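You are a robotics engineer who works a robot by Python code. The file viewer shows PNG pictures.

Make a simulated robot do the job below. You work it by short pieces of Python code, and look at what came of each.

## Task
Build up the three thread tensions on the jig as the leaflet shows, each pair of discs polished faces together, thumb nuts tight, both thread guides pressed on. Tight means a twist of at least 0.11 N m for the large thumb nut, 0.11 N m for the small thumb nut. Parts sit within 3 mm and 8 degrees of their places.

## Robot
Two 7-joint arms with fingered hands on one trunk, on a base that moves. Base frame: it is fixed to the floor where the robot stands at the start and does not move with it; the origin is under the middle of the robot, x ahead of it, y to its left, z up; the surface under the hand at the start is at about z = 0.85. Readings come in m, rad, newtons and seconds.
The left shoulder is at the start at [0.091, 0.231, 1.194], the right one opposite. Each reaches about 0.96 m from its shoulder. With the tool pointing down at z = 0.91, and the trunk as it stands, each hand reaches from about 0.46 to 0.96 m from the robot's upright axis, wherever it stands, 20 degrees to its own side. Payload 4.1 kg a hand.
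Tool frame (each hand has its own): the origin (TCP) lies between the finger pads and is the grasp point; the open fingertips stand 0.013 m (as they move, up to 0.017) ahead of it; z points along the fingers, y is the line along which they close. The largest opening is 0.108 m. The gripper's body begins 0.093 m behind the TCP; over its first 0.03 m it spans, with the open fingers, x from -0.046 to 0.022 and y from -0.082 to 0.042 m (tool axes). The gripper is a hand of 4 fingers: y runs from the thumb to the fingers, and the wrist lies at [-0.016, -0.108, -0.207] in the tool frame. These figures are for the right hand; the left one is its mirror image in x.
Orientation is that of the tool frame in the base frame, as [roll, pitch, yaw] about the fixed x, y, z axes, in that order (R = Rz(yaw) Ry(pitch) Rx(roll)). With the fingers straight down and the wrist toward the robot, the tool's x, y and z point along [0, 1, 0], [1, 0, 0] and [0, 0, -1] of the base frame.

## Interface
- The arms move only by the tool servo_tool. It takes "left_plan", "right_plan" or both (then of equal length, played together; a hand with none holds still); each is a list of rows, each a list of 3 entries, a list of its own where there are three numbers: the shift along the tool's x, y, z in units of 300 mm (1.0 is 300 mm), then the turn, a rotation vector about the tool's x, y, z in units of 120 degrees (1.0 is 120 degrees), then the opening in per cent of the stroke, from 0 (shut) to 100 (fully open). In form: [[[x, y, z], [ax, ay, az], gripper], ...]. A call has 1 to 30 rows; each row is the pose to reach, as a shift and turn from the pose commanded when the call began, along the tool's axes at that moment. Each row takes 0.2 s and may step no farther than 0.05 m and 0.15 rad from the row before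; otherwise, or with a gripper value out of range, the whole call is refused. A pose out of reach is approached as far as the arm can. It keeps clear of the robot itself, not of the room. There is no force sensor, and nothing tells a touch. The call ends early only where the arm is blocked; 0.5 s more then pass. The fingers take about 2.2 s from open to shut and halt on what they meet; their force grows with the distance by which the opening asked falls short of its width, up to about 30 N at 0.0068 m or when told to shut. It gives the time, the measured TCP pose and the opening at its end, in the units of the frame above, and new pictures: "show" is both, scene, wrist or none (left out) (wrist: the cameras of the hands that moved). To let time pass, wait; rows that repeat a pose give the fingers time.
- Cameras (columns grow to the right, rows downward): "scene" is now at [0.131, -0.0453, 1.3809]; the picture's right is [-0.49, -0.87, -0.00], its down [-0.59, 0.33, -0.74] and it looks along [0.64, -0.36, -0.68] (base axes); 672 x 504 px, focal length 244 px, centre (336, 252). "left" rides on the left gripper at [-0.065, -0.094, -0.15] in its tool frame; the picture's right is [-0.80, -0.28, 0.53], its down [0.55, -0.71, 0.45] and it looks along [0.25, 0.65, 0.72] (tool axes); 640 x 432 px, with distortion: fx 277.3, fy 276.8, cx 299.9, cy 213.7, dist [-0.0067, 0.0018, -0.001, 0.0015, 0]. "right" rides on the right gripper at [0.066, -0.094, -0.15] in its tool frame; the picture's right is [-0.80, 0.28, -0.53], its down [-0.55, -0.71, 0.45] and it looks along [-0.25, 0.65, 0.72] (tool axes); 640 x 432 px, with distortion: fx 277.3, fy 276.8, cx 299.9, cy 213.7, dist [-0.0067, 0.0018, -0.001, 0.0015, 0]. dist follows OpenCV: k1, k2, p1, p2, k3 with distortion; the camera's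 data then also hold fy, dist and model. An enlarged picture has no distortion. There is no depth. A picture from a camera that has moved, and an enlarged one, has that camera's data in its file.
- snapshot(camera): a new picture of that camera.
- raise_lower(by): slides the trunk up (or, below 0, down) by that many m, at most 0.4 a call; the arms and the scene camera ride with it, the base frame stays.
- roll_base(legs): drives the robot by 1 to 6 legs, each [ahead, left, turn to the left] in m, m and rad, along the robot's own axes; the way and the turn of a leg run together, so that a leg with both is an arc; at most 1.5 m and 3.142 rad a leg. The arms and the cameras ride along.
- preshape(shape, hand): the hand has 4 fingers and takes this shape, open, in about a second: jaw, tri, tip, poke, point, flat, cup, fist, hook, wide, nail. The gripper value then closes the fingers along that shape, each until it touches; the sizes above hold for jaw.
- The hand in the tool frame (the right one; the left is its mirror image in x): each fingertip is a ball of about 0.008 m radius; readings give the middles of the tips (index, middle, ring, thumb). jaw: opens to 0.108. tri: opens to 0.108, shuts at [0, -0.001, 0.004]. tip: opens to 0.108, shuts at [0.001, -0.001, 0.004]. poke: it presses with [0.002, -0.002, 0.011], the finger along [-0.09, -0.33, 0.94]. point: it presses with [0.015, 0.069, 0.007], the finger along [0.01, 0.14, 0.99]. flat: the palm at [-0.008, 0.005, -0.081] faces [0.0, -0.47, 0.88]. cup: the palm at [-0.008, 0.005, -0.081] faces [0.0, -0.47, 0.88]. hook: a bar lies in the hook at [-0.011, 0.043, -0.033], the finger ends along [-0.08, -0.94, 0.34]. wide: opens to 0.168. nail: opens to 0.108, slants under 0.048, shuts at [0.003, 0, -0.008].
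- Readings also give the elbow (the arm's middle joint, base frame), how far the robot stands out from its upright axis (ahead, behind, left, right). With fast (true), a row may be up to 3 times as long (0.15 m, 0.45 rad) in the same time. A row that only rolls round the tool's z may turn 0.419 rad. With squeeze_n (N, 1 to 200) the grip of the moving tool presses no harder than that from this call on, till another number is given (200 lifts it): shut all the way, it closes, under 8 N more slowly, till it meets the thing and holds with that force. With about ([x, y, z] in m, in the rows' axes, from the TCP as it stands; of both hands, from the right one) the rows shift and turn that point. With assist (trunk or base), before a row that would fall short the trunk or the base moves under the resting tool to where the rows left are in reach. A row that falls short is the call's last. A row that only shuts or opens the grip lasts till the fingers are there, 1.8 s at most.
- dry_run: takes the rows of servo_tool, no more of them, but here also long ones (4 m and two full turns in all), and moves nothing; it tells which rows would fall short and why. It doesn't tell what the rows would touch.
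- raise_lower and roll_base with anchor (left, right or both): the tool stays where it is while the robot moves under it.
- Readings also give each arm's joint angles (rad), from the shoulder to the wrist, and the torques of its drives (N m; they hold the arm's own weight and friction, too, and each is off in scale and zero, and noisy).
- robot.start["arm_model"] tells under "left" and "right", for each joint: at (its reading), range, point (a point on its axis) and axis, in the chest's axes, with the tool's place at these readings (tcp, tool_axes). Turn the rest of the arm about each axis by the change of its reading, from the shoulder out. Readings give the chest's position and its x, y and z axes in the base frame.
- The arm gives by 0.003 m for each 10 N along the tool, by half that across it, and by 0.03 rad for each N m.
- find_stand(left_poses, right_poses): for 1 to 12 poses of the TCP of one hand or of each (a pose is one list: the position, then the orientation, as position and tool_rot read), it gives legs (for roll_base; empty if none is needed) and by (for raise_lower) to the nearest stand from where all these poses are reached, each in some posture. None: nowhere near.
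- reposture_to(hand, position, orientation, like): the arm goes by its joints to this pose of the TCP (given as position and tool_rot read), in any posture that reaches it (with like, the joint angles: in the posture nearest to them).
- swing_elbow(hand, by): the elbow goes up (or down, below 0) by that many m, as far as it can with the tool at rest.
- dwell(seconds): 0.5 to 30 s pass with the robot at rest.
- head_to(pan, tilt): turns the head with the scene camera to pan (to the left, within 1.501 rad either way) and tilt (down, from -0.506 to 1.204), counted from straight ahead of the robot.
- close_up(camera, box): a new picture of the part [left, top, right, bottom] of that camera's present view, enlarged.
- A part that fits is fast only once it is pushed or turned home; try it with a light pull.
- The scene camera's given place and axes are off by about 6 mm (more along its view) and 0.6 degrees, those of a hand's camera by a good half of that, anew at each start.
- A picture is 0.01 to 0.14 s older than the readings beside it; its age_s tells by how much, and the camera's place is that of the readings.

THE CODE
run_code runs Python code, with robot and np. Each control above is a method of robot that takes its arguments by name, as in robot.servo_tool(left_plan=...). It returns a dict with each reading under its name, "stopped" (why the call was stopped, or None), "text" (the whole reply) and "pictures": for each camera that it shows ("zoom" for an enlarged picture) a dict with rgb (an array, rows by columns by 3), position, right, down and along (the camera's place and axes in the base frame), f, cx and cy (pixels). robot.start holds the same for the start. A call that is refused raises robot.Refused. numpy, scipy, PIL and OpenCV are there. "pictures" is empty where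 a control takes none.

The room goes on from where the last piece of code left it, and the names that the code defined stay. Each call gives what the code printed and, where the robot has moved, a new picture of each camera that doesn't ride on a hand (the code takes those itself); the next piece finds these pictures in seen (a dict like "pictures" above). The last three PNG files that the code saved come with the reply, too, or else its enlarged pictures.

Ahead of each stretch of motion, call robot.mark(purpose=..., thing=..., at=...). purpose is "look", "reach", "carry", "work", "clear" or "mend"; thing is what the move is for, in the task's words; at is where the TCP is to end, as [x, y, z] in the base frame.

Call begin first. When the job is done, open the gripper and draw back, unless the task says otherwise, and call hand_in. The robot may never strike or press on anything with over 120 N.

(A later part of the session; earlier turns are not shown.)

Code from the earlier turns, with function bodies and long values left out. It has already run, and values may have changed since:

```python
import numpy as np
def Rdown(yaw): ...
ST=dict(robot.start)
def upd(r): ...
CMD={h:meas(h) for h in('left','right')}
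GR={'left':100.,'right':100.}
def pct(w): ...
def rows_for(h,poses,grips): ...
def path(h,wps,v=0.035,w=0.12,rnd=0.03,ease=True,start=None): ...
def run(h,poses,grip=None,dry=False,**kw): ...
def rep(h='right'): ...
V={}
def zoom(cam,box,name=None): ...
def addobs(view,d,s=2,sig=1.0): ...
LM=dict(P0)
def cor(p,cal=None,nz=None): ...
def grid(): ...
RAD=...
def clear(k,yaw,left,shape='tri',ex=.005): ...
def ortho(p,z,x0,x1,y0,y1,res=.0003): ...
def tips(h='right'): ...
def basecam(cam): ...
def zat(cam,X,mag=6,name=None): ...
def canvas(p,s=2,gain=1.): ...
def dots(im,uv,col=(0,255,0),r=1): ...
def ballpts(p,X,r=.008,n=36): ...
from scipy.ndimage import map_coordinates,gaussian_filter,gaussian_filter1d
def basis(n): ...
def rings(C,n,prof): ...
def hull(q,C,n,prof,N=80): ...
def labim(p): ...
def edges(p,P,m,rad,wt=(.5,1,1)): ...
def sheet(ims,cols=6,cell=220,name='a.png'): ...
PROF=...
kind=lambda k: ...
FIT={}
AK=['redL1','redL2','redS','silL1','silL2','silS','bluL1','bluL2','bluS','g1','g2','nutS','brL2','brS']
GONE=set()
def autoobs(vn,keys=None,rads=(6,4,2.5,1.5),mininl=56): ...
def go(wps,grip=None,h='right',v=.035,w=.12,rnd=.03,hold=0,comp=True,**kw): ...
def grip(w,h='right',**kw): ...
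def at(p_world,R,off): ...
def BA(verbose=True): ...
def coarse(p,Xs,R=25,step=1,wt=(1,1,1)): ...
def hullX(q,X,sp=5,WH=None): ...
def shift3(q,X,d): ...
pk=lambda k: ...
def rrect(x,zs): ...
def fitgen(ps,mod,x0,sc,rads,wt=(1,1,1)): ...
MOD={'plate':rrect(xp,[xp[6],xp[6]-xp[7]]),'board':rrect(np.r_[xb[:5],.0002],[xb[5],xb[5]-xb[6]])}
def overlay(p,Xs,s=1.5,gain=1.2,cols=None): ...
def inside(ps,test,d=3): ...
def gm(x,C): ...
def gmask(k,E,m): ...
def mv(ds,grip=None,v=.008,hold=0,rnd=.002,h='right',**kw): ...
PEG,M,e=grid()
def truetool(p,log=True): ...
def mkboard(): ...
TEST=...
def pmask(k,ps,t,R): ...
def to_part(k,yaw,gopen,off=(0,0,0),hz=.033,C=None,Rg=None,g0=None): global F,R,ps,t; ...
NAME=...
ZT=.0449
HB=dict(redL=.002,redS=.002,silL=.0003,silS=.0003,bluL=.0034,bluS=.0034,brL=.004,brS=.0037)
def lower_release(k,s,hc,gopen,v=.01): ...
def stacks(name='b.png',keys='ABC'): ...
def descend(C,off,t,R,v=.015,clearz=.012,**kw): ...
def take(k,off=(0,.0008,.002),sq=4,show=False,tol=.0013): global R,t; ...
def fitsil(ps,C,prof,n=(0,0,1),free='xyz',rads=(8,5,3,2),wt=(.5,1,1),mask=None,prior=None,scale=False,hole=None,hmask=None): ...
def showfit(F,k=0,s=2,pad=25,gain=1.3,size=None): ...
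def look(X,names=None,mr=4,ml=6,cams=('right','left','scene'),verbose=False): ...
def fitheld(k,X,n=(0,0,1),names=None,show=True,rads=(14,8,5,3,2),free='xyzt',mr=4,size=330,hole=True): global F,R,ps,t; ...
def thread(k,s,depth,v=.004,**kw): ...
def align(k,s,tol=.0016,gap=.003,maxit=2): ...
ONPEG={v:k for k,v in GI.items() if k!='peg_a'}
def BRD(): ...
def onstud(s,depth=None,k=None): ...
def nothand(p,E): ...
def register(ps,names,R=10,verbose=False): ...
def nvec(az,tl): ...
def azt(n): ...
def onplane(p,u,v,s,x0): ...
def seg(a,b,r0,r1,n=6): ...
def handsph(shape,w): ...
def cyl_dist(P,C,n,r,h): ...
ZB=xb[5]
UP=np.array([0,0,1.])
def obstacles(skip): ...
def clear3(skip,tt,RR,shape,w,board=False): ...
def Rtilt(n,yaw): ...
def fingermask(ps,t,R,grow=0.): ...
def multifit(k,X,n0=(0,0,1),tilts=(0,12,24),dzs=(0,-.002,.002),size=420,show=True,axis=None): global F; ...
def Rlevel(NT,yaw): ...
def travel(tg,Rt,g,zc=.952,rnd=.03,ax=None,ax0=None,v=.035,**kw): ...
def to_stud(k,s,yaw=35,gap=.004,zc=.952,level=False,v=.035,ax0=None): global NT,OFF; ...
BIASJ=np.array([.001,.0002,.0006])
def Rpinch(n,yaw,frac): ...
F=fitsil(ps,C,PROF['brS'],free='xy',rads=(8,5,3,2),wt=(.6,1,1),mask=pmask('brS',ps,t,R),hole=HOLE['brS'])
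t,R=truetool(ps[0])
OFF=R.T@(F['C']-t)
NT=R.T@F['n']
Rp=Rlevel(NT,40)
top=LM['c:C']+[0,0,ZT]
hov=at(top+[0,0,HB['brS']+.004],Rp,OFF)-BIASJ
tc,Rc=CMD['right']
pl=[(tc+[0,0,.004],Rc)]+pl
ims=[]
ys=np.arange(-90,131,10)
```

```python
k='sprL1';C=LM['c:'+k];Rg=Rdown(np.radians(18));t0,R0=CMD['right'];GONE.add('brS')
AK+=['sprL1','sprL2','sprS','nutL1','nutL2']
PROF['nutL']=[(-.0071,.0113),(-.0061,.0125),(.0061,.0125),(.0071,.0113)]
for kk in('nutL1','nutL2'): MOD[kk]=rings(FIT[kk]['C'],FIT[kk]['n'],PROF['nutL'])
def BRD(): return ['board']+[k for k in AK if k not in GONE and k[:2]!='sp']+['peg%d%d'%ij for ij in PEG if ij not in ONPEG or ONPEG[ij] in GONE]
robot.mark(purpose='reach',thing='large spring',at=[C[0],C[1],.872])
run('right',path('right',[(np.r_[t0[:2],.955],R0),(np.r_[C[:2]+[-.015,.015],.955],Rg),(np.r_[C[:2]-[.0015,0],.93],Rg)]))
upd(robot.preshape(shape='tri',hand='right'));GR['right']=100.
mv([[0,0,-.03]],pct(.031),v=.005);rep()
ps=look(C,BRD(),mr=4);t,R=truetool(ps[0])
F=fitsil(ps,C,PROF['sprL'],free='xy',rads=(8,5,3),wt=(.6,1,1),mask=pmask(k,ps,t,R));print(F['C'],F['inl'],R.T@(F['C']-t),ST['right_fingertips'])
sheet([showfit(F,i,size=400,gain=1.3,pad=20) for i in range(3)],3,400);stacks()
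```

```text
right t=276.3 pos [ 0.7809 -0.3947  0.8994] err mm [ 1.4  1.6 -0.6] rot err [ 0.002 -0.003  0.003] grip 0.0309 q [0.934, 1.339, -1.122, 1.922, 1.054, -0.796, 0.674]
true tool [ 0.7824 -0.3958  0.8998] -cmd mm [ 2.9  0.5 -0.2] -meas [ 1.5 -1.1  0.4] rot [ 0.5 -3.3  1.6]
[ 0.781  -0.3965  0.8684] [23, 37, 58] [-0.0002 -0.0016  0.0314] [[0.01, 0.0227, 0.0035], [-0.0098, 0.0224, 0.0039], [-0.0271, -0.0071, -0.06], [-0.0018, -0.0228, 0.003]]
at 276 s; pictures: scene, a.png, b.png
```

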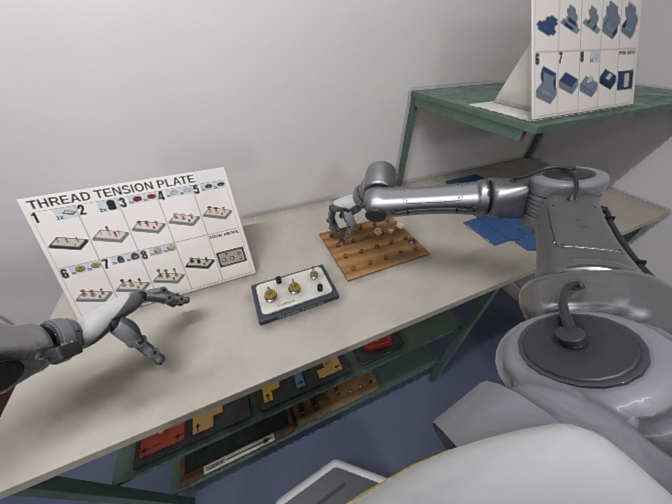

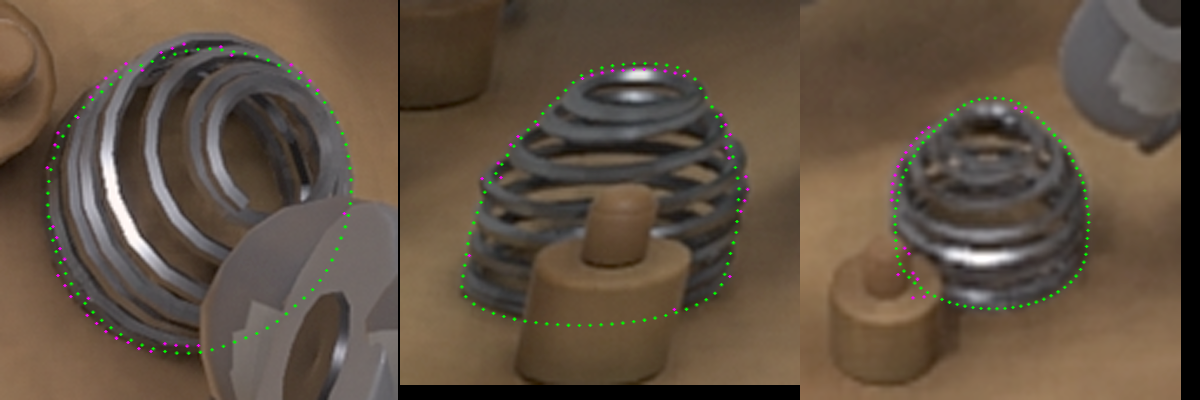

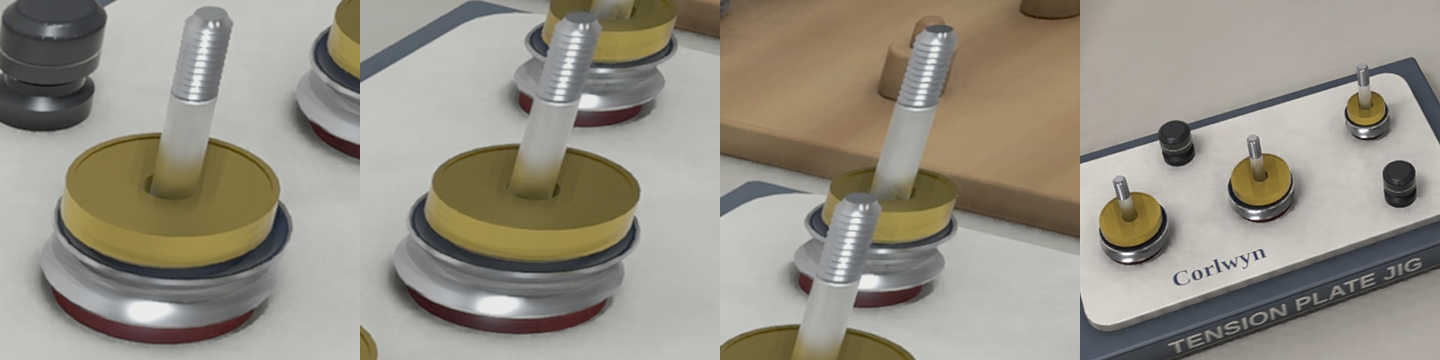

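```python
KP=.8;B0=np.array([.002,0,.0003])
def take(k,off=(0,.0008,.002),sq=4,show=False,tol=.0013,hold=3,lift=None,free='xyzt'):
    global t,R
    C=F['C'].copy();n=F['n'].copy();descend(C,off,t,R,v=.012)
    p=look(C,BRD(),cams=('right',))[0];t,R=truetool(p);e=C-R@np.array(off)-t;print('before closing, off by (tool)',(R.T@e*1e3).round(1))
    tc,Rc=CMD['right']
    if np.abs(R.T@e).max()>tol: tc=tc+.85*e;run('right',[(tc,Rc)]*(1+hold),[GR['right']]+[0]*hold,squeeze_n=sq)
    else: run('right',[(tc,Rc)]*hold,[0]*hold,squeeze_n=sq)
    rep()
    if lift is not None:
        robot.mark(purpose='carry',thing=NAME[kind(k)],at=(tc+lift*.02).tolist())
        run('right',[(tc+lift*z,Rc) for z in(.004,.011,.02)]);rep();GONE.add(k)
    o=np.array(off);fitheld(k,lambda t,R:t+R@o,n,names=BRD(),show=show,free=free,size=400);print(azt(F['n']))
take('sprL1',(0,.0008,.0033),sq=4,show=True,lift=UP)
```

```text
true tool [ 0.782  -0.3969  0.8715] -cmd mm [ 4.5  0.2 -0.3] -meas [ 1.9 -0.4  0.1] rot [ 0.4 -1.9  0.9]
before closing, off by (tool) [ 0.7 -1.6 -0.2]
right t=279.3 pos [ 0.7793 -0.3967  0.8717] err mm [ 3.3  0.2 -0.3] rot err [ 0.002 -0.003  0.003] grip 0.0165 q [0.883, 1.314, -1.127, 1.904, 0.991, -0.763, 0.691]
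right t=280.3 pos [ 0.7745 -0.3976  0.8939] err mm [-1.5 -0.7  1.9] rot err [ 0.002 -0.005  0.001] grip 0.0163 q [0.925, 1.347, -1.138, 1.932, 1.031, -0.777, 0.691]
true tool [ 0.7776 -0.3971  0.893 ] -cmd mm [ 1.6 -0.2  1. ] -meas [ 3.1  0.5 -0.9] rot [-0.1 -5.   2.1]
sprL1 C [ 0.7781 -0.3968  0.8897] n [ 0.0282 -0.0858  0.9959] [37, 48, 47] in tool [0.0002 0.0006 0.0033] tips [[0.0104, 0.0145, 0.0034], [-0.0089, 0.015, 0.0032], [-0.0263, -0.0067, -0.0673], [0.0, -0.0174, 0.0036]]
[-71.8   5.2]
at 280 s; pictures: scene, a.png
```

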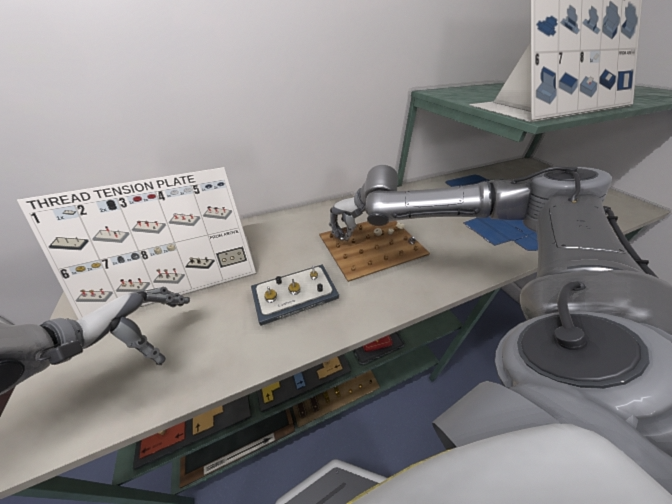

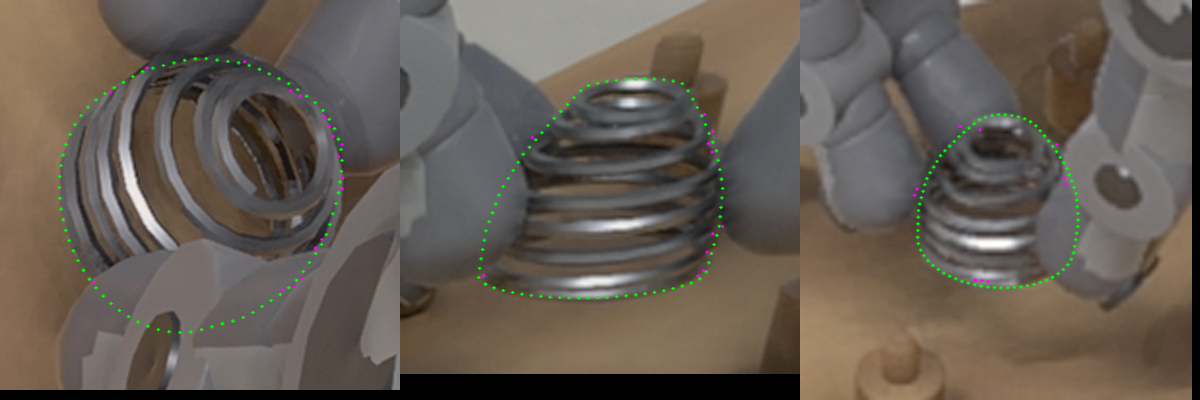

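```python
HB.update(sprL=.009,sprS=.009,nutL=.0071,nutS=.007)
to_stud('sprL1','A',yaw=35,gap=.004,zc=.955);print('foot',((F['C']-.009*F['n']-LM['c:A'])*1e3).round(1))
```

```text
right t=283.9 pos [ 0.6579 -0.1176  0.9376] err mm [ 1.4  2.4 -1.2] rot err [-0.002 -0.004  0.   ] grip 0.0162 q [1.089, 0.981, -1.196, 2.351, 0.785, -1.211, 1.058]
true tool [ 0.6578 -0.1185  0.9385] -cmd mm [ 1.3  1.6 -0.3] -meas [-0.1 -0.9  0.9] rot [-0.7 -2.1  0.2]
sprL1 C [ 0.6581 -0.1182  0.935 ] n [ 0.0487 -0.0979  0.994 ] [37, 40, 47] in tool [0.     0.0004 0.0035] tips [[0.0104, 0.0145, 0.0034], [-0.0089, 0.015, 0.0032], [-0.0269, -0.0059, -0.0672], [0.0, -0.0174, 0.0036]]
to stud top mm [ 0.3  1.1 11.8] [-63.6   6.3]
foot [-0.2  2.  47.8]
at 284 s; pictures: scene, a.png
```

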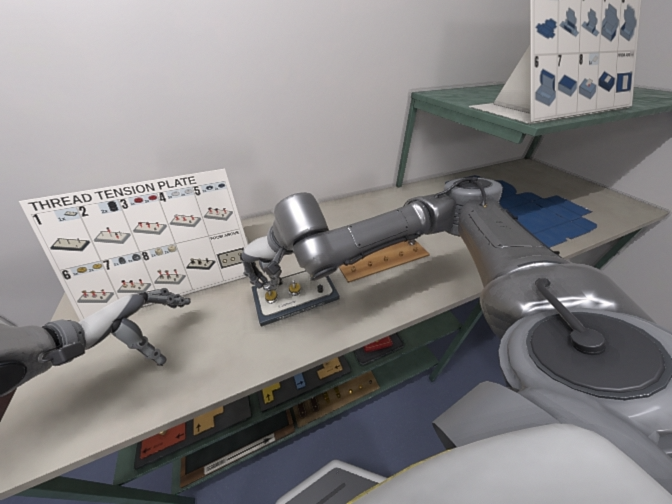

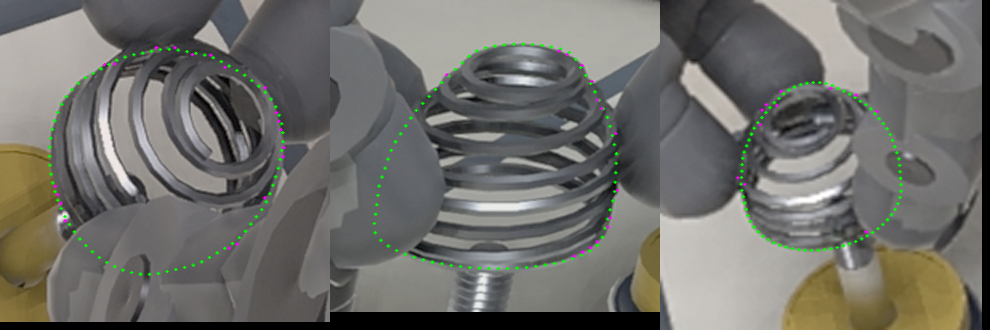

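```python
def upright(k):
    global F
    F0=F;F=fitsil(ps,F['C'],PROF[kind(k)],free='xyz',rads=(8,5,3),wt=(.8,1,1),mask=pmask(k,ps,t,R));print('upright fit',F['C'],F['inl'],'tilted',F0['C'],F0['inl'])
upright('sprL1');thread('sprL1','A',.004);print(azt(F['n']))
```

```text
upright fit [ 0.6577 -0.1177  0.936 ] [31, 33, 51] tilted [ 0.6581 -0.1182  0.935 ] [37, 40, 47]
right t=285.3 pos [ 0.6582 -0.1204  0.9223] err mm [1.4 1.1 0.5] rot err [-0.002 -0.004  0.   ] grip 0.0162 q [1.054, 0.976, -1.21, 2.339, 0.744, -1.194, 1.051]
true tool [ 0.6581 -0.1212  0.9223] -cmd mm [1.2 0.3 0.5] -meas [-0.1 -0.8  0. ] rot [-0.8 -0.4  1.6]
sprL1 C [ 0.6587 -0.1206  0.9189] n [ 0.0371 -0.0809  0.996 ] [43, 33, 45] in tool [0.0002 0.0009 0.0034] tips [[0.0104, 0.0145, 0.0034], [-0.0089, 0.015, 0.0032], [-0.0269, -0.0059, -0.0672], [0.0, -0.0174, 0.0036]]
to stud top mm [ 0.8 -1.2 -4.2]
[-65.3   5.1]
at 285 s; pictures: scene, a.png
```

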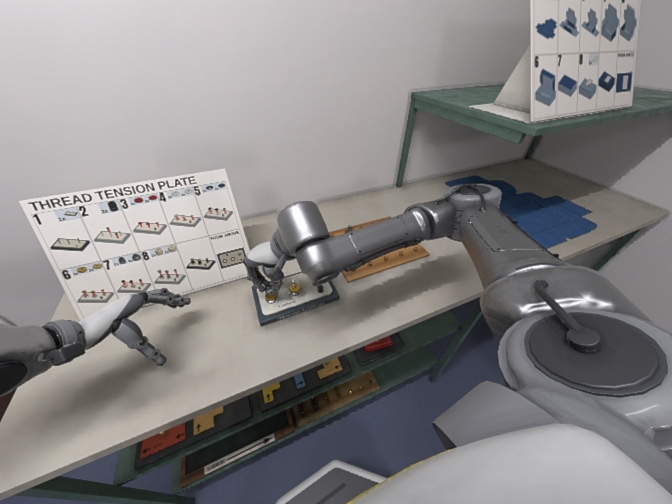

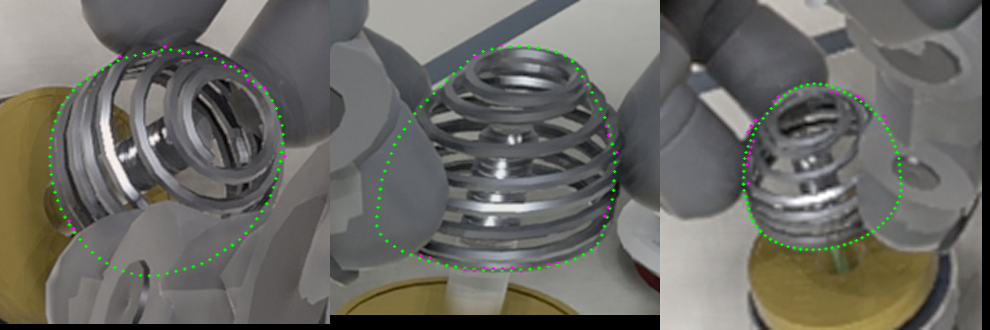

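```python
def seat(k,s,hc,gopen):
    tgt=LM['c:'+s]+[0,0,hc];d=tgt-F['C'];off=R.T@(F['C']-t)
    mv([[d[0],d[1],max(d[2],-.002)],d],v=.005);fitheld(k,lambda t,R:t+R@off,F['n'],free='xyz');e=F['C']-tgt;print('seat err',(e*1e3).round(1))
    assert np.hypot(*e[:2])<.002 and e[2]<.004
    robot.mark(purpose='clear',thing=NAME[kind(k)],at=(CMD['right'][0]+[0,0,.05]).tolist());grip(gopen);rep()
F['C'][:2]+=[-.0002,.0003];seat('sprL1','A',.0285,.031)
BIAS=np.array([.003,0,0])
to_part('sprS',12,.025,(0,.0008,.0033),hz=.028,g0=.031);stacks()
```

```text
true tool [ 0.6583 -0.1204  0.9104] -cmd mm [2.1 0.3 0.8] -meas [-0.3  1.2  0.8] rot [-0.7 -0.8  0.9]
sprL1 C [ 0.6587 -0.1197  0.9083] n [ 0.0371 -0.0809  0.996 ] [46, 35, 52] in tool [0.0004 0.0007 0.0021] tips [[0.0105, 0.0154, 0.005], [-0.0089, 0.015, 0.0032], [-0.0269, -0.0059, -0.0672], [0.0004, -0.0171, 0.0022]]
seat err [ 0.8 -0.3  1.6]
right t=287.8 pos [ 0.6585 -0.1216  0.9097] err mm [ 2.3 -1.   0.1] rot err [-0.003 -0.003  0.   ] grip 0.0294 q [1.049, 0.972, -1.232, 2.33, 0.719, -1.18, 1.059]
right t=291.9 pos [ 0.8284 -0.4594  0.902 ] err mm [ 0.1 -0.5  2.3] rot err [ 0.001 -0.004  0.004] grip 0.0268 q [0.997, 1.311, -1.152, 1.693, 1.183, -0.764, 0.553]
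true tool [ 0.8307 -0.4596  0.901 ] -cmd mm [ 2.4 -0.7  1.3] -meas [ 2.3 -0.2 -1. ] rot [-0.7 -3.9  3.7]
sprS [ 0.8322 -0.4586  0.8684] [0.0585 0.1583 0.    ] [46, 41, 70] in tool [0.0007 0.0015 0.0326] [[0.0085, 0.02, 0.0045], [-0.0086, 0.0201, 0.0041], [-0.0275, -0.0077, -0.0591], [-0.0014, -0.0211, 0.0032]]
at 292 s; pictures: scene, a.png, b.png
```

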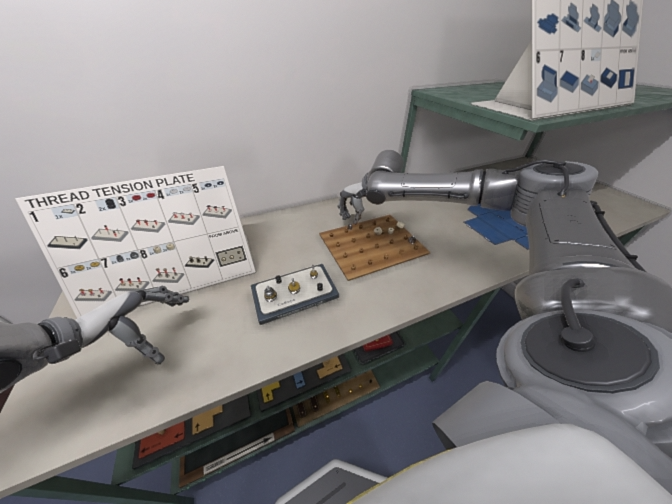

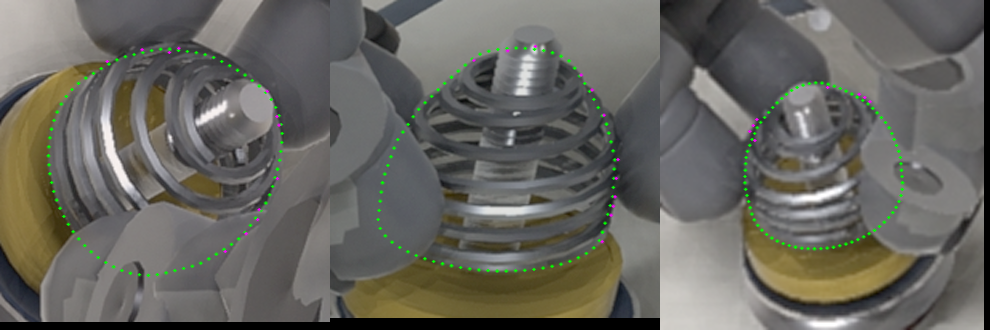

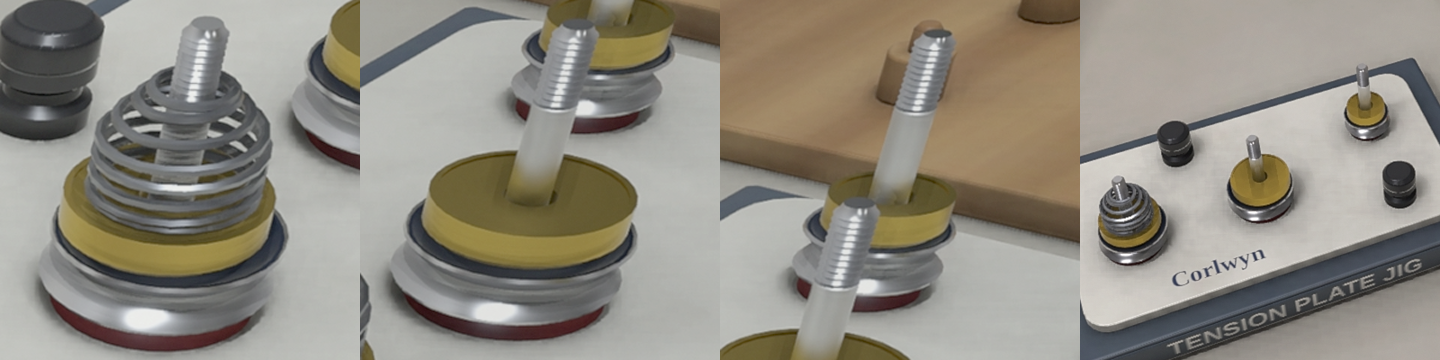

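```python
def seatfit(k,s,hc,free='xyz',show=False):
    X=LM['c:'+s]+[0,0,hc];pp=look(X,cams=('left','scene'))
    f=fitsil(pp,X,PROF[kind(k)],free=free,rads=(8,5,3,2),wt=(.8,1,1),mask=inside(pp,TEST[k[:2]]) if k[:2] in TEST else None);print(k,s,((f['C']-LM['c:'+s])*1e3).round(1),azt(f['n']),f['inl']);return f
fs=[seatfit('sprL1','A',.027),seatfit('brL1','B',.016),seatfit('brS','C',.0155)]
sheet([showfit(f,i,size=230,pad=15) for f in fs for i in(0,1)],6,230,'b.png')
take('sprS',(0,.0008,.0033),sq=4,show=True,lift=UP,free='xyz')
```

```text
sprL1 A [ 0.  -0.2 26.3] [0. 0.] [48, 55]
brL1 B [-0.1 -0.5 14.9] [0. 0.] [44, 73]
brS C [-0.4 -0.  15.1] [0. 0.] [25, 70]
true tool [ 0.8322 -0.4594  0.8711] -cmd mm [ 3.1 -1.2  0.5] -meas [ 1.4 -0.5 -0.3] rot [ 1.3 -4.   3.9]
before closing, off by (tool) [ 0.8 -0.6 -0.6]
right t=294.8 pos [ 0.8307 -0.4592  0.8716] err mm [ 1.6 -0.9  1. ] rot err [ 0.001 -0.005  0.004] grip 0.0087 q [0.955, 1.278, -1.159, 1.663, 1.136, -0.726, 0.565]
right t=295.9 pos [ 0.8294 -0.4573  0.8924] err mm [0.3 1.  1.8] rot err [ 0.001 -0.005  0.004] grip 0.0076 q [0.979, 1.295, -1.147, 1.684, 1.161, -0.757, 0.56]
true tool [ 0.8317 -0.4577  0.8919] -cmd mm [2.6 0.6 1.4] -meas [ 2.3 -0.4 -0.5] rot [ 0.4 -4.4  3.3]
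sprS C [ 0.8323 -0.458   0.8881] n [0. 0. 1.] [19, 42, 31] in tool [-0.0005  0.0006  0.0038] tips [[0.0102, 0.0085, 0.0035], [-0.009, 0.0104, 0.0038], [-0.0271, -0.0058, -0.0656], [0.0009, -0.0153, 0.0028]]
[0. 0.]
at 296 s; pictures: scene, b.png, a.png
```

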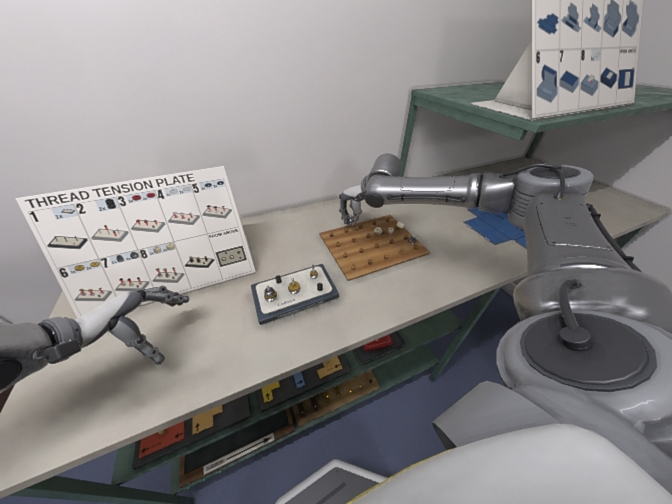

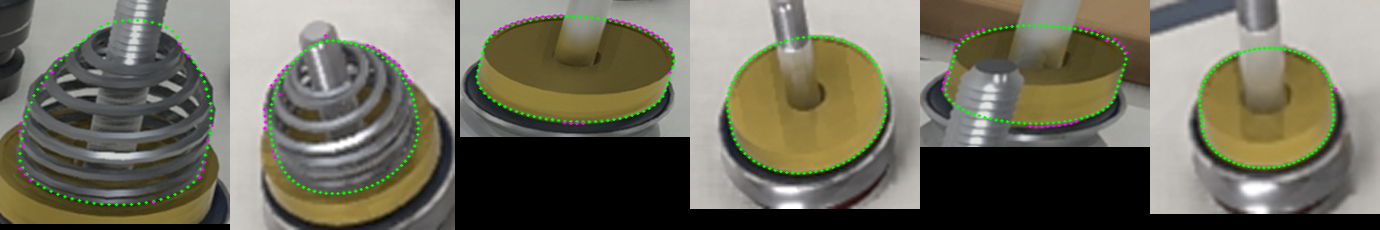

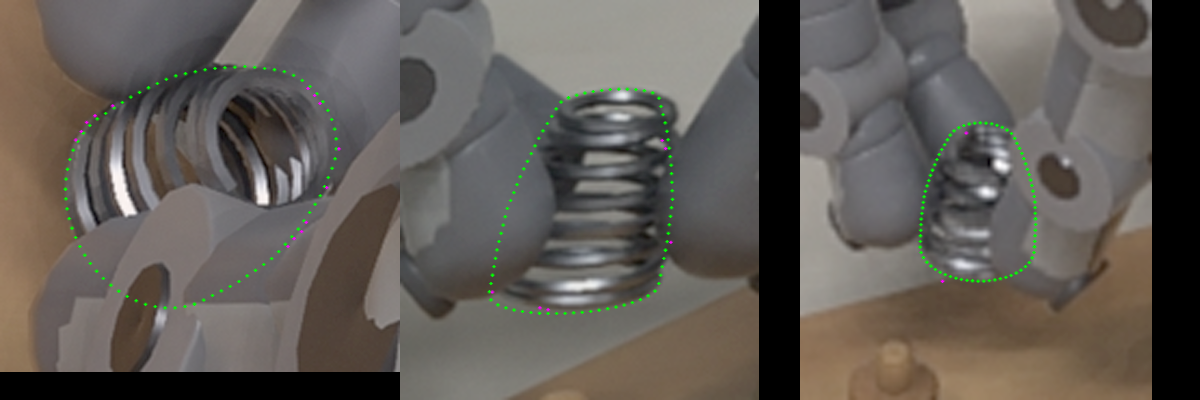

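```python
to_stud('sprS','C',yaw=35,gap=.004,zc=.955);print('foot',((F['C']-.009*F['n']-LM['c:C'])*1e3).round(1))
```

```text
right t=299.2 pos [ 0.6665 -0.245   0.939 ] err mm [-1.4  0.1 -0.3] rot err [-0.002  0.004  0.003] grip 0.0086 q [0.995, 1.321, -1.126, 2.354, 0.963, -0.955, 0.808]
true tool [ 0.6681 -0.245   0.9391] -cmd mm [ 0.2  0.1 -0.3] -meas [1.6 0.  0.1] rot [-1.5  2.5  3.2]
sprS C [ 0.6692 -0.246   0.9345] n [ 0.0457 -0.0796  0.9958] [27, 19, 25] in tool [-0.0015  0.0003  0.0046] tips [[0.0102, 0.0085, 0.0035], [-0.009, 0.0104, 0.0038], [-0.027, -0.0061, -0.0662], [0.0009, -0.0153, 0.0028]]
to stud top mm [-0.4 -1.1 11.3] [-60.1   5.3]
foot [-0.8 -0.3 47.3]
at 299 s; pictures: scene, a.png
```

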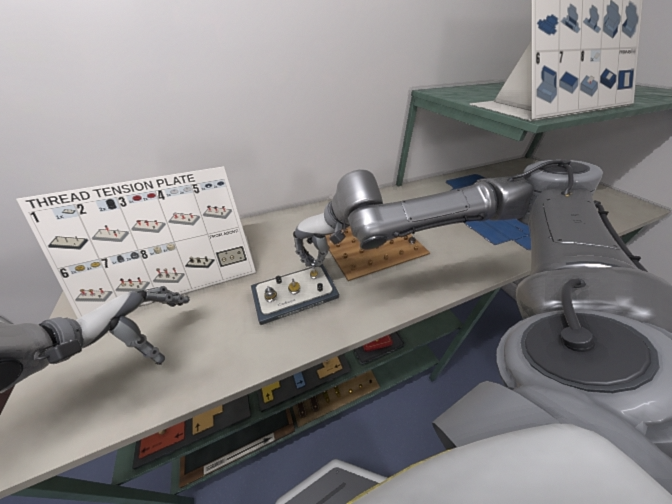

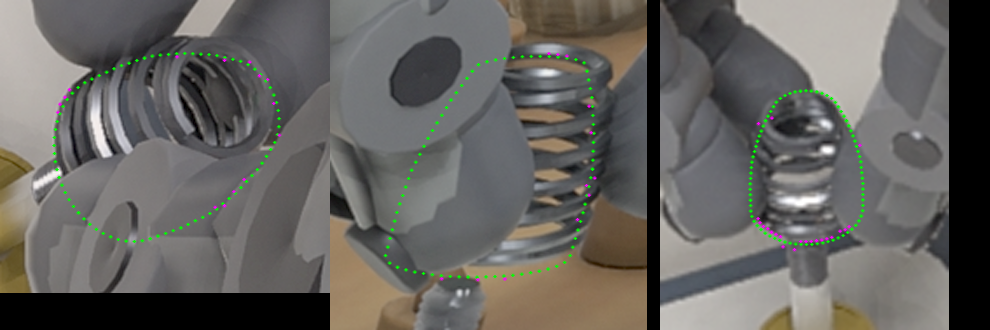

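```python
def springfit(k,X,size=420):
    global F
    fm=pmask(k,ps,t,R);best=None
    def mk(i,E,m):
        L=labim(ps[i])[...,0];s=np.arange(3,12)*(1 if i<2 else .5);Q=E[:,None]+m[:,None]*s[None,:,None]-.5
        v=map_coordinates(L,[Q[...,1],Q[...,0]],order=1,mode='nearest');return fm(i,E,m)&(np.abs(np.diff(v,axis=1)).max(1)<2.5)
    for d in([0,0,0],[-1,0,0],[1,0,0],[0,1,0],[0,-1,0],[-1,1,1],[0,0,1]):
        f=fitsil(ps,X+np.array(d)*1e-3,PROF[kind(k)],free='xyzt',rads=(8,6,4,3),wt=(.8,1,1),mask=mk,prior=.15);sc=sum(int((np.abs(r)<2).sum()) for r in f['res'])
        if best is None or sc>best[0]: best=(sc,f)
    F=best[1];print(F['C'],azt(F['n']),F['inl'],'in tool',R.T@(F['C']-t));sheet([showfit(F,i,size=size,gain=1.4,pad=20) for i in range(len(ps))],3,size)
springfit('sprS',t+R@OFF);print((F['C']-LM['c:C'])*1e3)
```

```text
[ 0.6678 -0.2448  0.9371] [163.1   1.9] [25, 18, 19] in tool [ 0.0003 -0.0002  0.002 ]
[-1.8283  0.1334 58.8615]
at 299 s; pictures: a.png
```

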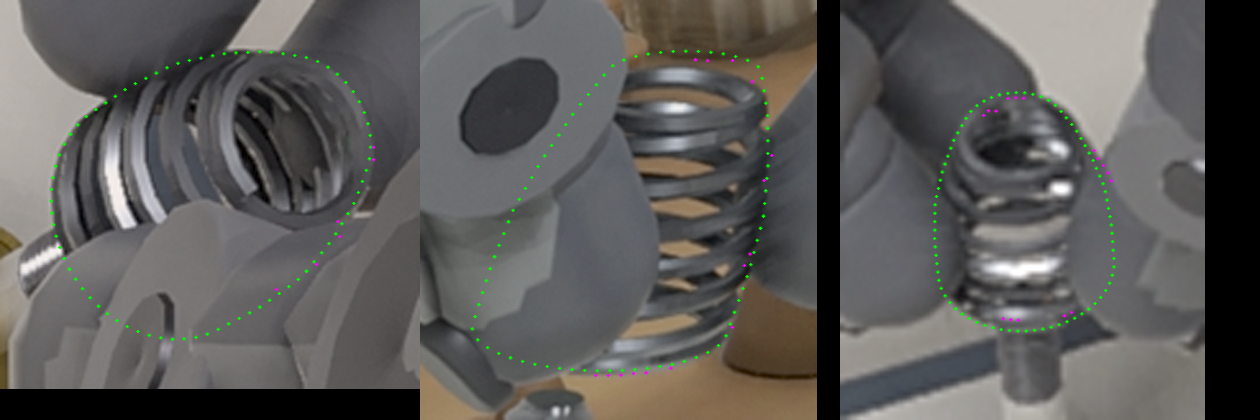

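```python
def spring_on(k,s,hc=.0295):
    global ps,t,R
    top=LM['c:'+s]+[0,0,ZT];e=t-CMD['right'][0]-np.array([.0014,.0004,.0005]);d=top-(F['C']-np.clip(.35*e,-.0005,.0005));off=R.T@(F['C']-t)
    mv([[d[0],d[1],min(-.0005,d[2]+.011)],[d[0],d[1],d[2]-.004]],v=.004);rep()
    ps=look(CMD['right'][0]);t,R=truetool(ps[0]);springfit(k,t+R@off,330);print('to stud top',((F['C']-top)*1e3).round(1))
spring_on('sprS','C')
```

```text
right t=300.8 pos [ 0.6706 -0.245   0.9218] err mm [1.3 0.3 0.7] rot err [-0.001  0.003  0.003] grip 0.009 q [0.962, 1.299, -1.136, 2.332, 0.918, -0.939, 0.806]
true tool [ 0.6709 -0.2452  0.9218] -cmd mm [1.6 0.1 0.7] -meas [ 0.3 -0.2  0. ] rot [-0.2  1.7  4. ]
[ 0.6709 -0.2461  0.9189] [-49.4   4.5] [20, 24, 32] in tool [-0.0007 -0.0006  0.0029]
to stud top [ 1.2 -1.2 -4.2]
at 301 s; pictures: scene, a.png
```

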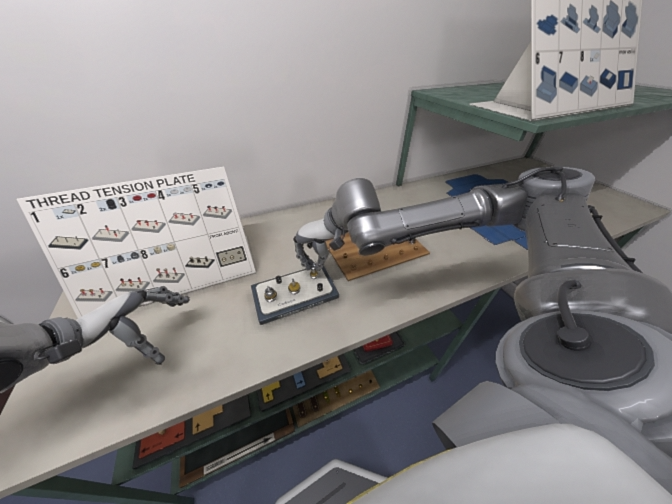

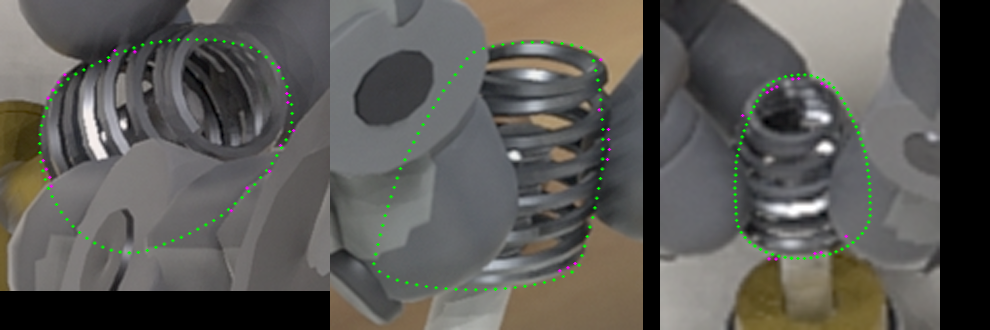

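```python
d=LM['c:C']+[0,0,.029]-F['C']+[.0004,-.0006,0];mv([[d[0],d[1],-.002],d],v=.005)
robot.mark(purpose='clear',thing='small spring',at=(CMD['right'][0]+[0,0,.05]).tolist());grip(.025);rep()
C=LM['c:sprL2'];tc,Rc=CMD['right'];Rg=Rdown(np.radians(-68))
d=run('right',path('right',[(tc+[0,0,.06],Rc),(C+[0,0,.1],Rg),(C+[0,0,.003],Rg)],v=.05,w=.15),dry=True);print(d['text']);assert 'every row' in d['text']
BIAS=np.array([.002,0,0])
to_part('sprL2',-68,.031,(0,.0008,.0033),hz=.028,g0=.025);stacks()
```

```text
right t=303.4 pos [ 0.6703 -0.2443  0.9085] err mm [ 1.8  0.4 -0.9] rot err [-0.001  0.003  0.003] grip 0.026 q [0.939, 1.285, -1.145, 2.325, 0.881, -0.932, 0.813]
every row is in reach
right fingertips at the last pose, as now bent (base frame): [[0.689, -0.618, 0.867], [0.672, -0.625, 0.868], [0.645, -0.605, 0.932], [0.664, -0.584, 0.869]]
right t=308.4 pos [ 0.6707 -0.6027  0.9018] err mm [ 1.3 -0.8  2.1] rot err [-0.002 -0.002  0.004] grip 0.0289 q [0.782, 1.564, -1.105, 2.03, 0.852, -1.45, 2.019]
true tool [ 0.6712 -0.6027  0.9011] -cmd mm [ 1.9 -0.8  1.4] -meas [ 0.5 -0.  -0.7] rot [-3.9  0.1  1.5]
sprL2 [ 0.6721 -0.6033  0.8684] [ 0.4023 -0.7223  0.    ] [37, 38, 43] in tool [0.0006 0.0008 0.0327] [[0.0091, 0.0226, 0.0051], [-0.0095, 0.0225, 0.0037], [-0.0265, -0.0079, -0.0601], [-0.0007, -0.0229, 0.0029]]
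at 308 s; pictures: scene, b.png
```

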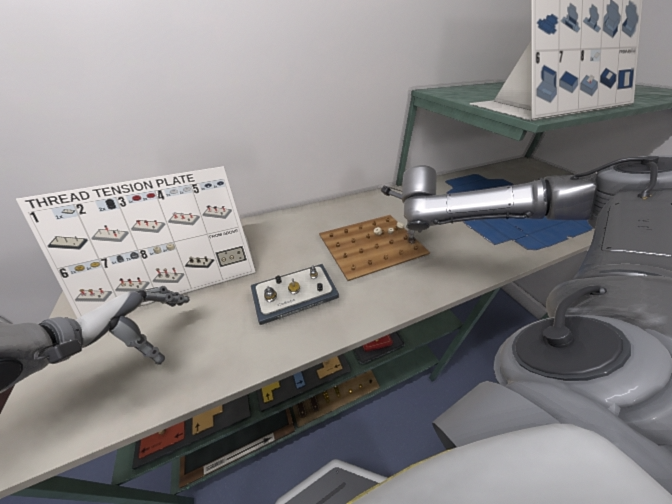

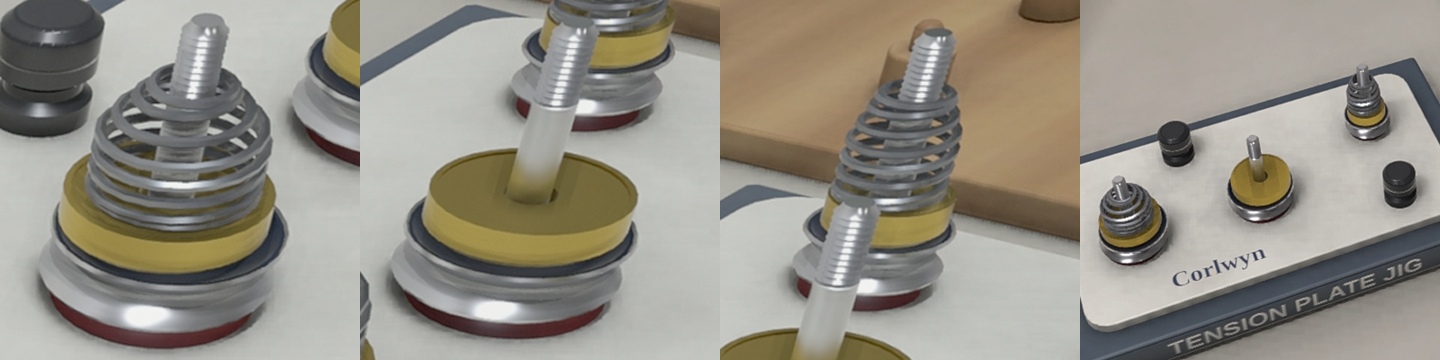

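```python
take('sprL2',(0,.0008,.004),sq=4,show=True,lift=UP,free='xyz',tol=.0011)
assert ST['right_grip_width']>.012
```

```text
true tool [ 0.6714 -0.6007  0.8717] -cmd mm [1.6 1.3 0.4] -meas [ 0.3 -0.1  0.7] rot [-2.   1.1  3.8]
before closing, off by (tool) [-0.4  1.9 -0.7]
right t=311.1 pos [ 0.6708 -0.6037  0.8718] err mm [ 0.6 -0.2 -0.1] rot err [ 0.001 -0.003  0.004] grip 0.0136 q [0.74, 1.527, -1.122, 2.0, 0.799, -1.421, 2.042]
right t=312.2 pos [ 0.6708 -0.6039  0.8907] err mm [ 0.6 -0.4 -1.2] rot err [-0.001 -0.004  0.004] grip 0.0132 q [0.794, 1.562, -1.141, 2.025, 0.841, -1.429, 2.032]
true tool [ 0.671  -0.6037  0.8921] -cmd mm [ 0.8 -0.1  0.3] -meas [0.2 0.2 1.4] rot [-3.  -1.5  3.3]
sprL2 C [ 0.6718 -0.6037  0.8888] n [0. 0. 1.] [27, 23, 20] in tool [0.0008 0.0003 0.0033] tips [[0.009, 0.0135, 0.0055], [-0.009, 0.0147, 0.0038], [-0.0266, -0.0063, -0.066], [-0.0001, -0.0164, 0.004]]
[0. 0.]
at 312 s; pictures: scene, a.png
```

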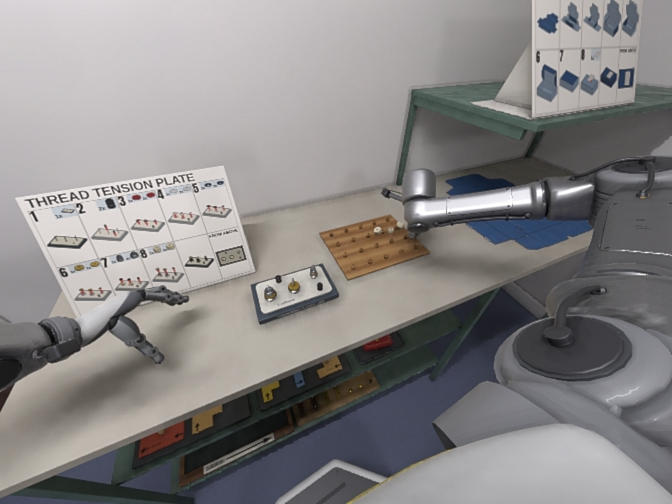

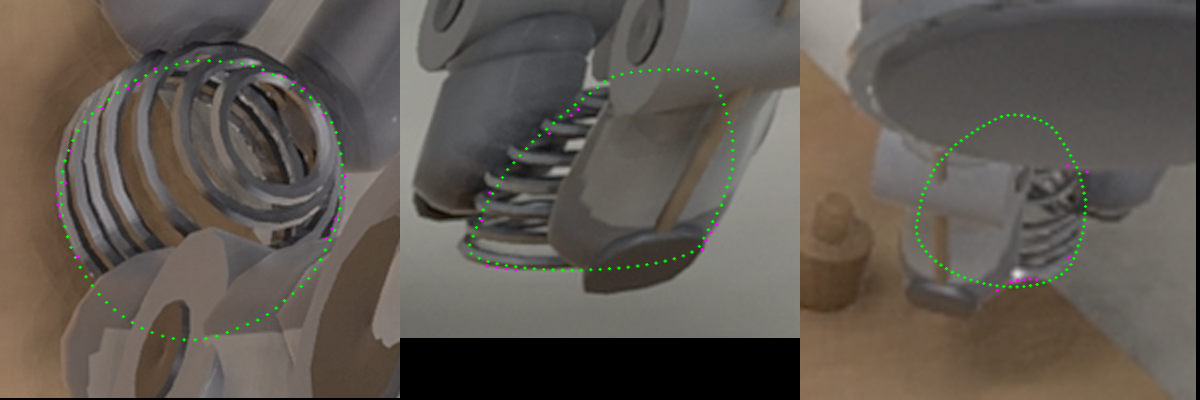

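```python
to_stud('sprL2','B',yaw=35,gap=.004,zc=.955,v=.03);springfit('sprL2',t+R@OFF);print((F['C']-LM['c:B'])*1e3)
```

```text
right t=317.3 pos [ 0.6527 -0.181   0.9413] err mm [1.8 0.9 2.4] rot err [ 0.006  0.001 -0.001] grip 0.0136 q [1.058, 1.18, -1.166, 2.407, 0.866, -1.091, 0.977]
true tool [ 0.6523 -0.1817  0.9402] -cmd mm [1.4 0.2 1.3] -meas [-0.4 -0.7 -1.1] rot [3.8 2.  1. ]
sprL2 C [ 0.6525 -0.1809  0.9359] n [ 0.0241 -0.0917  0.9955] [33, 34, 29] in tool [0.0005 0.0006 0.0043] tips [[0.009, 0.0135, 0.0055], [-0.009, 0.0147, 0.0038], [-0.0275, -0.0058, -0.0675], [-0.0005, -0.0166, 0.0028]]
to stud top mm [ 0.8 -0.  12.8] [-75.2   5.4]
[ 0.6525 -0.1804  0.9362] [-57.9   6.6] [22, 19, 29] in tool [0.001  0.0009 0.004 ]
[ 0.7822  0.5242 57.8743]
at 317 s; pictures: scene, a.png
```

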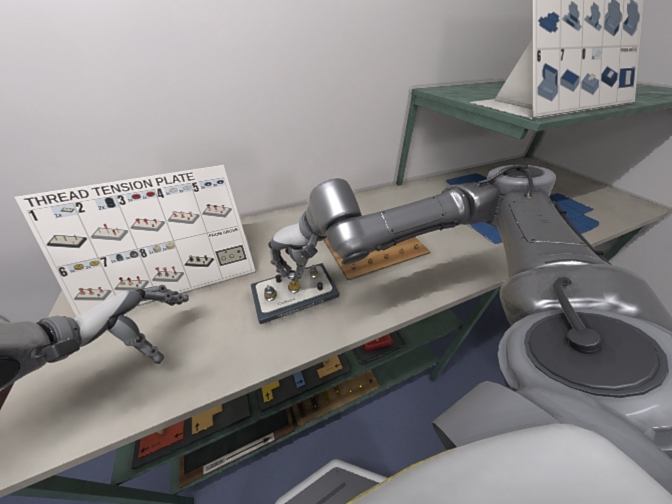

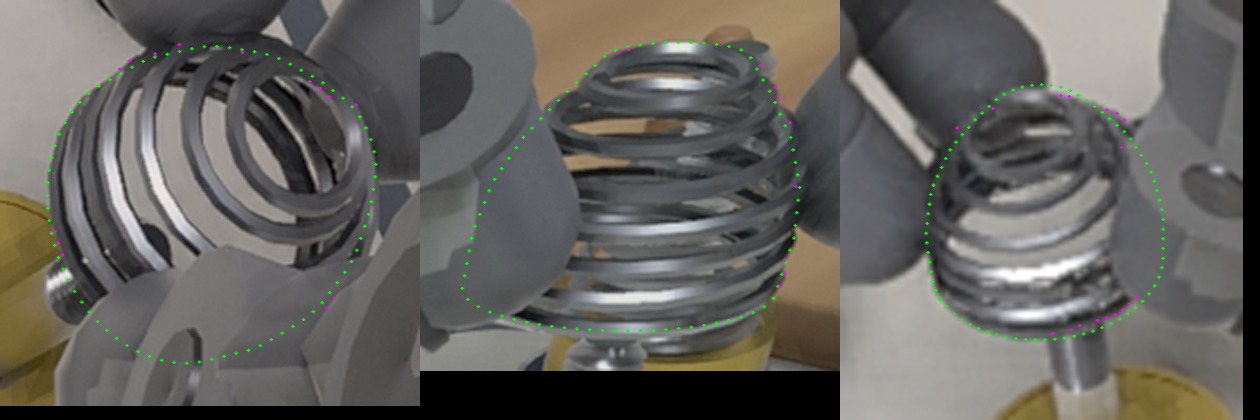

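```python
F['C'][1]+=.0003;spring_on('sprL2','B')
```

```text
right t=319.0 pos [ 0.6518 -0.1835  0.9234] err mm [ 1.7 -0.7  1.2] rot err [ 0.005  0.    -0.001] grip 0.0141 q [1.021, 1.169, -1.178, 2.396, 0.819, -1.079, 0.976]
true tool [ 0.652  -0.1835  0.9237] -cmd mm [ 1.8 -0.7  1.5] -meas [ 0.2 -0.   0.3] rot [3.2 2.4 1. ]
[ 0.6524 -0.1818  0.9195] [-46.2   5.2] [26, 9, 45] in tool [0.0011 0.0013 0.0042]
to stud top [ 0.7 -0.9 -3.6]
at 319 s; pictures: scene, a.png
```

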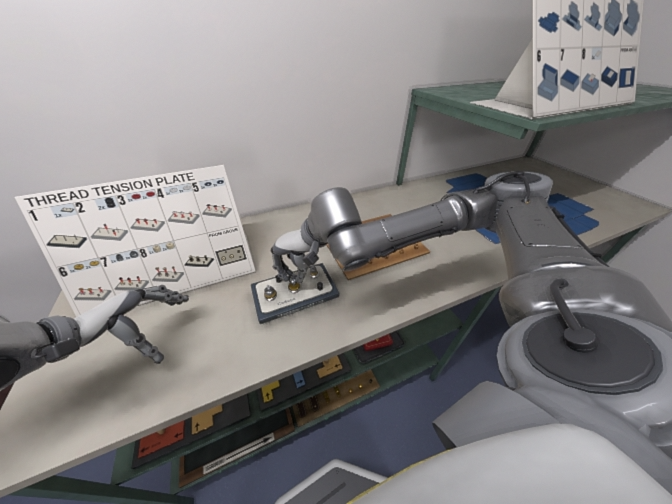

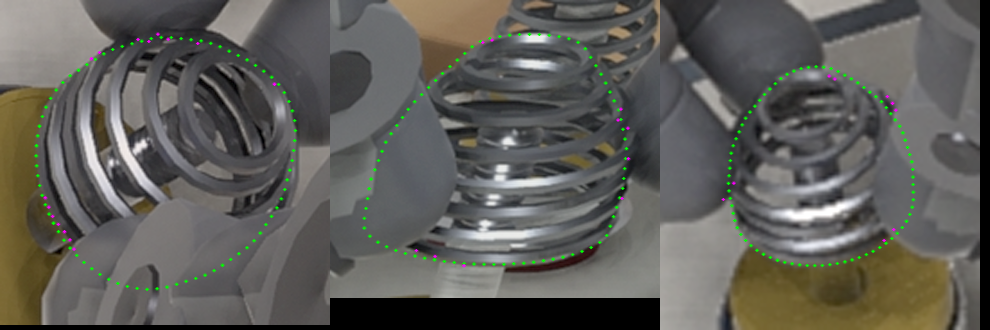

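```python
d=LM['c:B']+[0,0,.029]-F['C']+[.0002,-.0003,0];mv([[d[0],d[1],-.002],d],v=.005)
robot.mark(purpose='clear',thing='large spring',at=(CMD['right'][0]+[0,0,.05]).tolist());grip(.031);rep()
def dryposes(poses):
    return robot.dry_run(right_plan=rows_for('right',poses,[GR['right']]*len(poses)))
for s in 'ABC':
    X=LM['c:'+s]+[0,0,.05]
    for sg in(1,-1):
        ys_=[35+sg*8*i for i in range(27)];d=dryposes([(X+[0,0,.03],Rdown(np.radians(35)))]+[(X,Rdown(np.radians(y))) for y in ys_])
        print(s,sg,d['text'].split('\n')[0][:420])
print([k for k in d])
```

```text
right t=321.8 pos [ 0.6517 -0.1825  0.9109] err mm [ 2.1 -0.3  1. ] rot err [ 0.005  0.    -0.001] grip 0.03 q [0.997, 1.155, -1.189, 2.386, 0.782, -1.072, 0.977]
A 1 right hand would fall short: row 25, 26, 27, 28 (row 25: joint 6, 7 at its end (1 is at the shoulder); short by 0.001 m and 1.204 rad; another posture of the arm reaches the last pose; with assist the robot looks for a place from which the rows are in reach)
A -1 right hand would fall short: row 22, 23, 24, 25 (row 22: the arm would meet the robot's body; short by 0.0 m and 0.087 rad; another posture of the arm reaches the last pose; with assist the robot looks for a place from which the rows are in reach)
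B 1 right hand would fall short: row 25, 26, 27, 28 (row 25: joint 6, 7 at its end (1 is at the shoulder); short by 0.001 m and 1.152 rad; another posture of the arm reaches the last pose; with assist the robot looks for a place from which the rows are in reach)
B -1 right hand would fall short: row 24 (row 24: joint 3, 7 at its end (1 is at the shoulder); short by 0.002 m and 0.14 rad; another posture of the arm reaches the last pose; with assist the robot looks for a place from which the rows are in reach)
C 1 right hand would fall short: row 25, 26, 27, 28 (row 25: joint 6, 7 at its end (1 is at the shoulder); short by 0.001 m and 0.995 rad; another posture of the arm reaches the last pose; with assist the robot looks for a place from which the rows are in reach)
C -1 right hand would fall short: row 23, 24 (row 23: joint 3, 7 at its end (1 is at the shoulder); short by 0.001 m and 0.07 rad; another posture of the arm reaches the last pose; with assist the robot looks for a place from which the rows are in reach)
['stopped', 'text', 'right hand would fall short', 'right fingertips at the last pose, as now bent (base frame)', 'pictures']
at 322 s; pictures: scene
```

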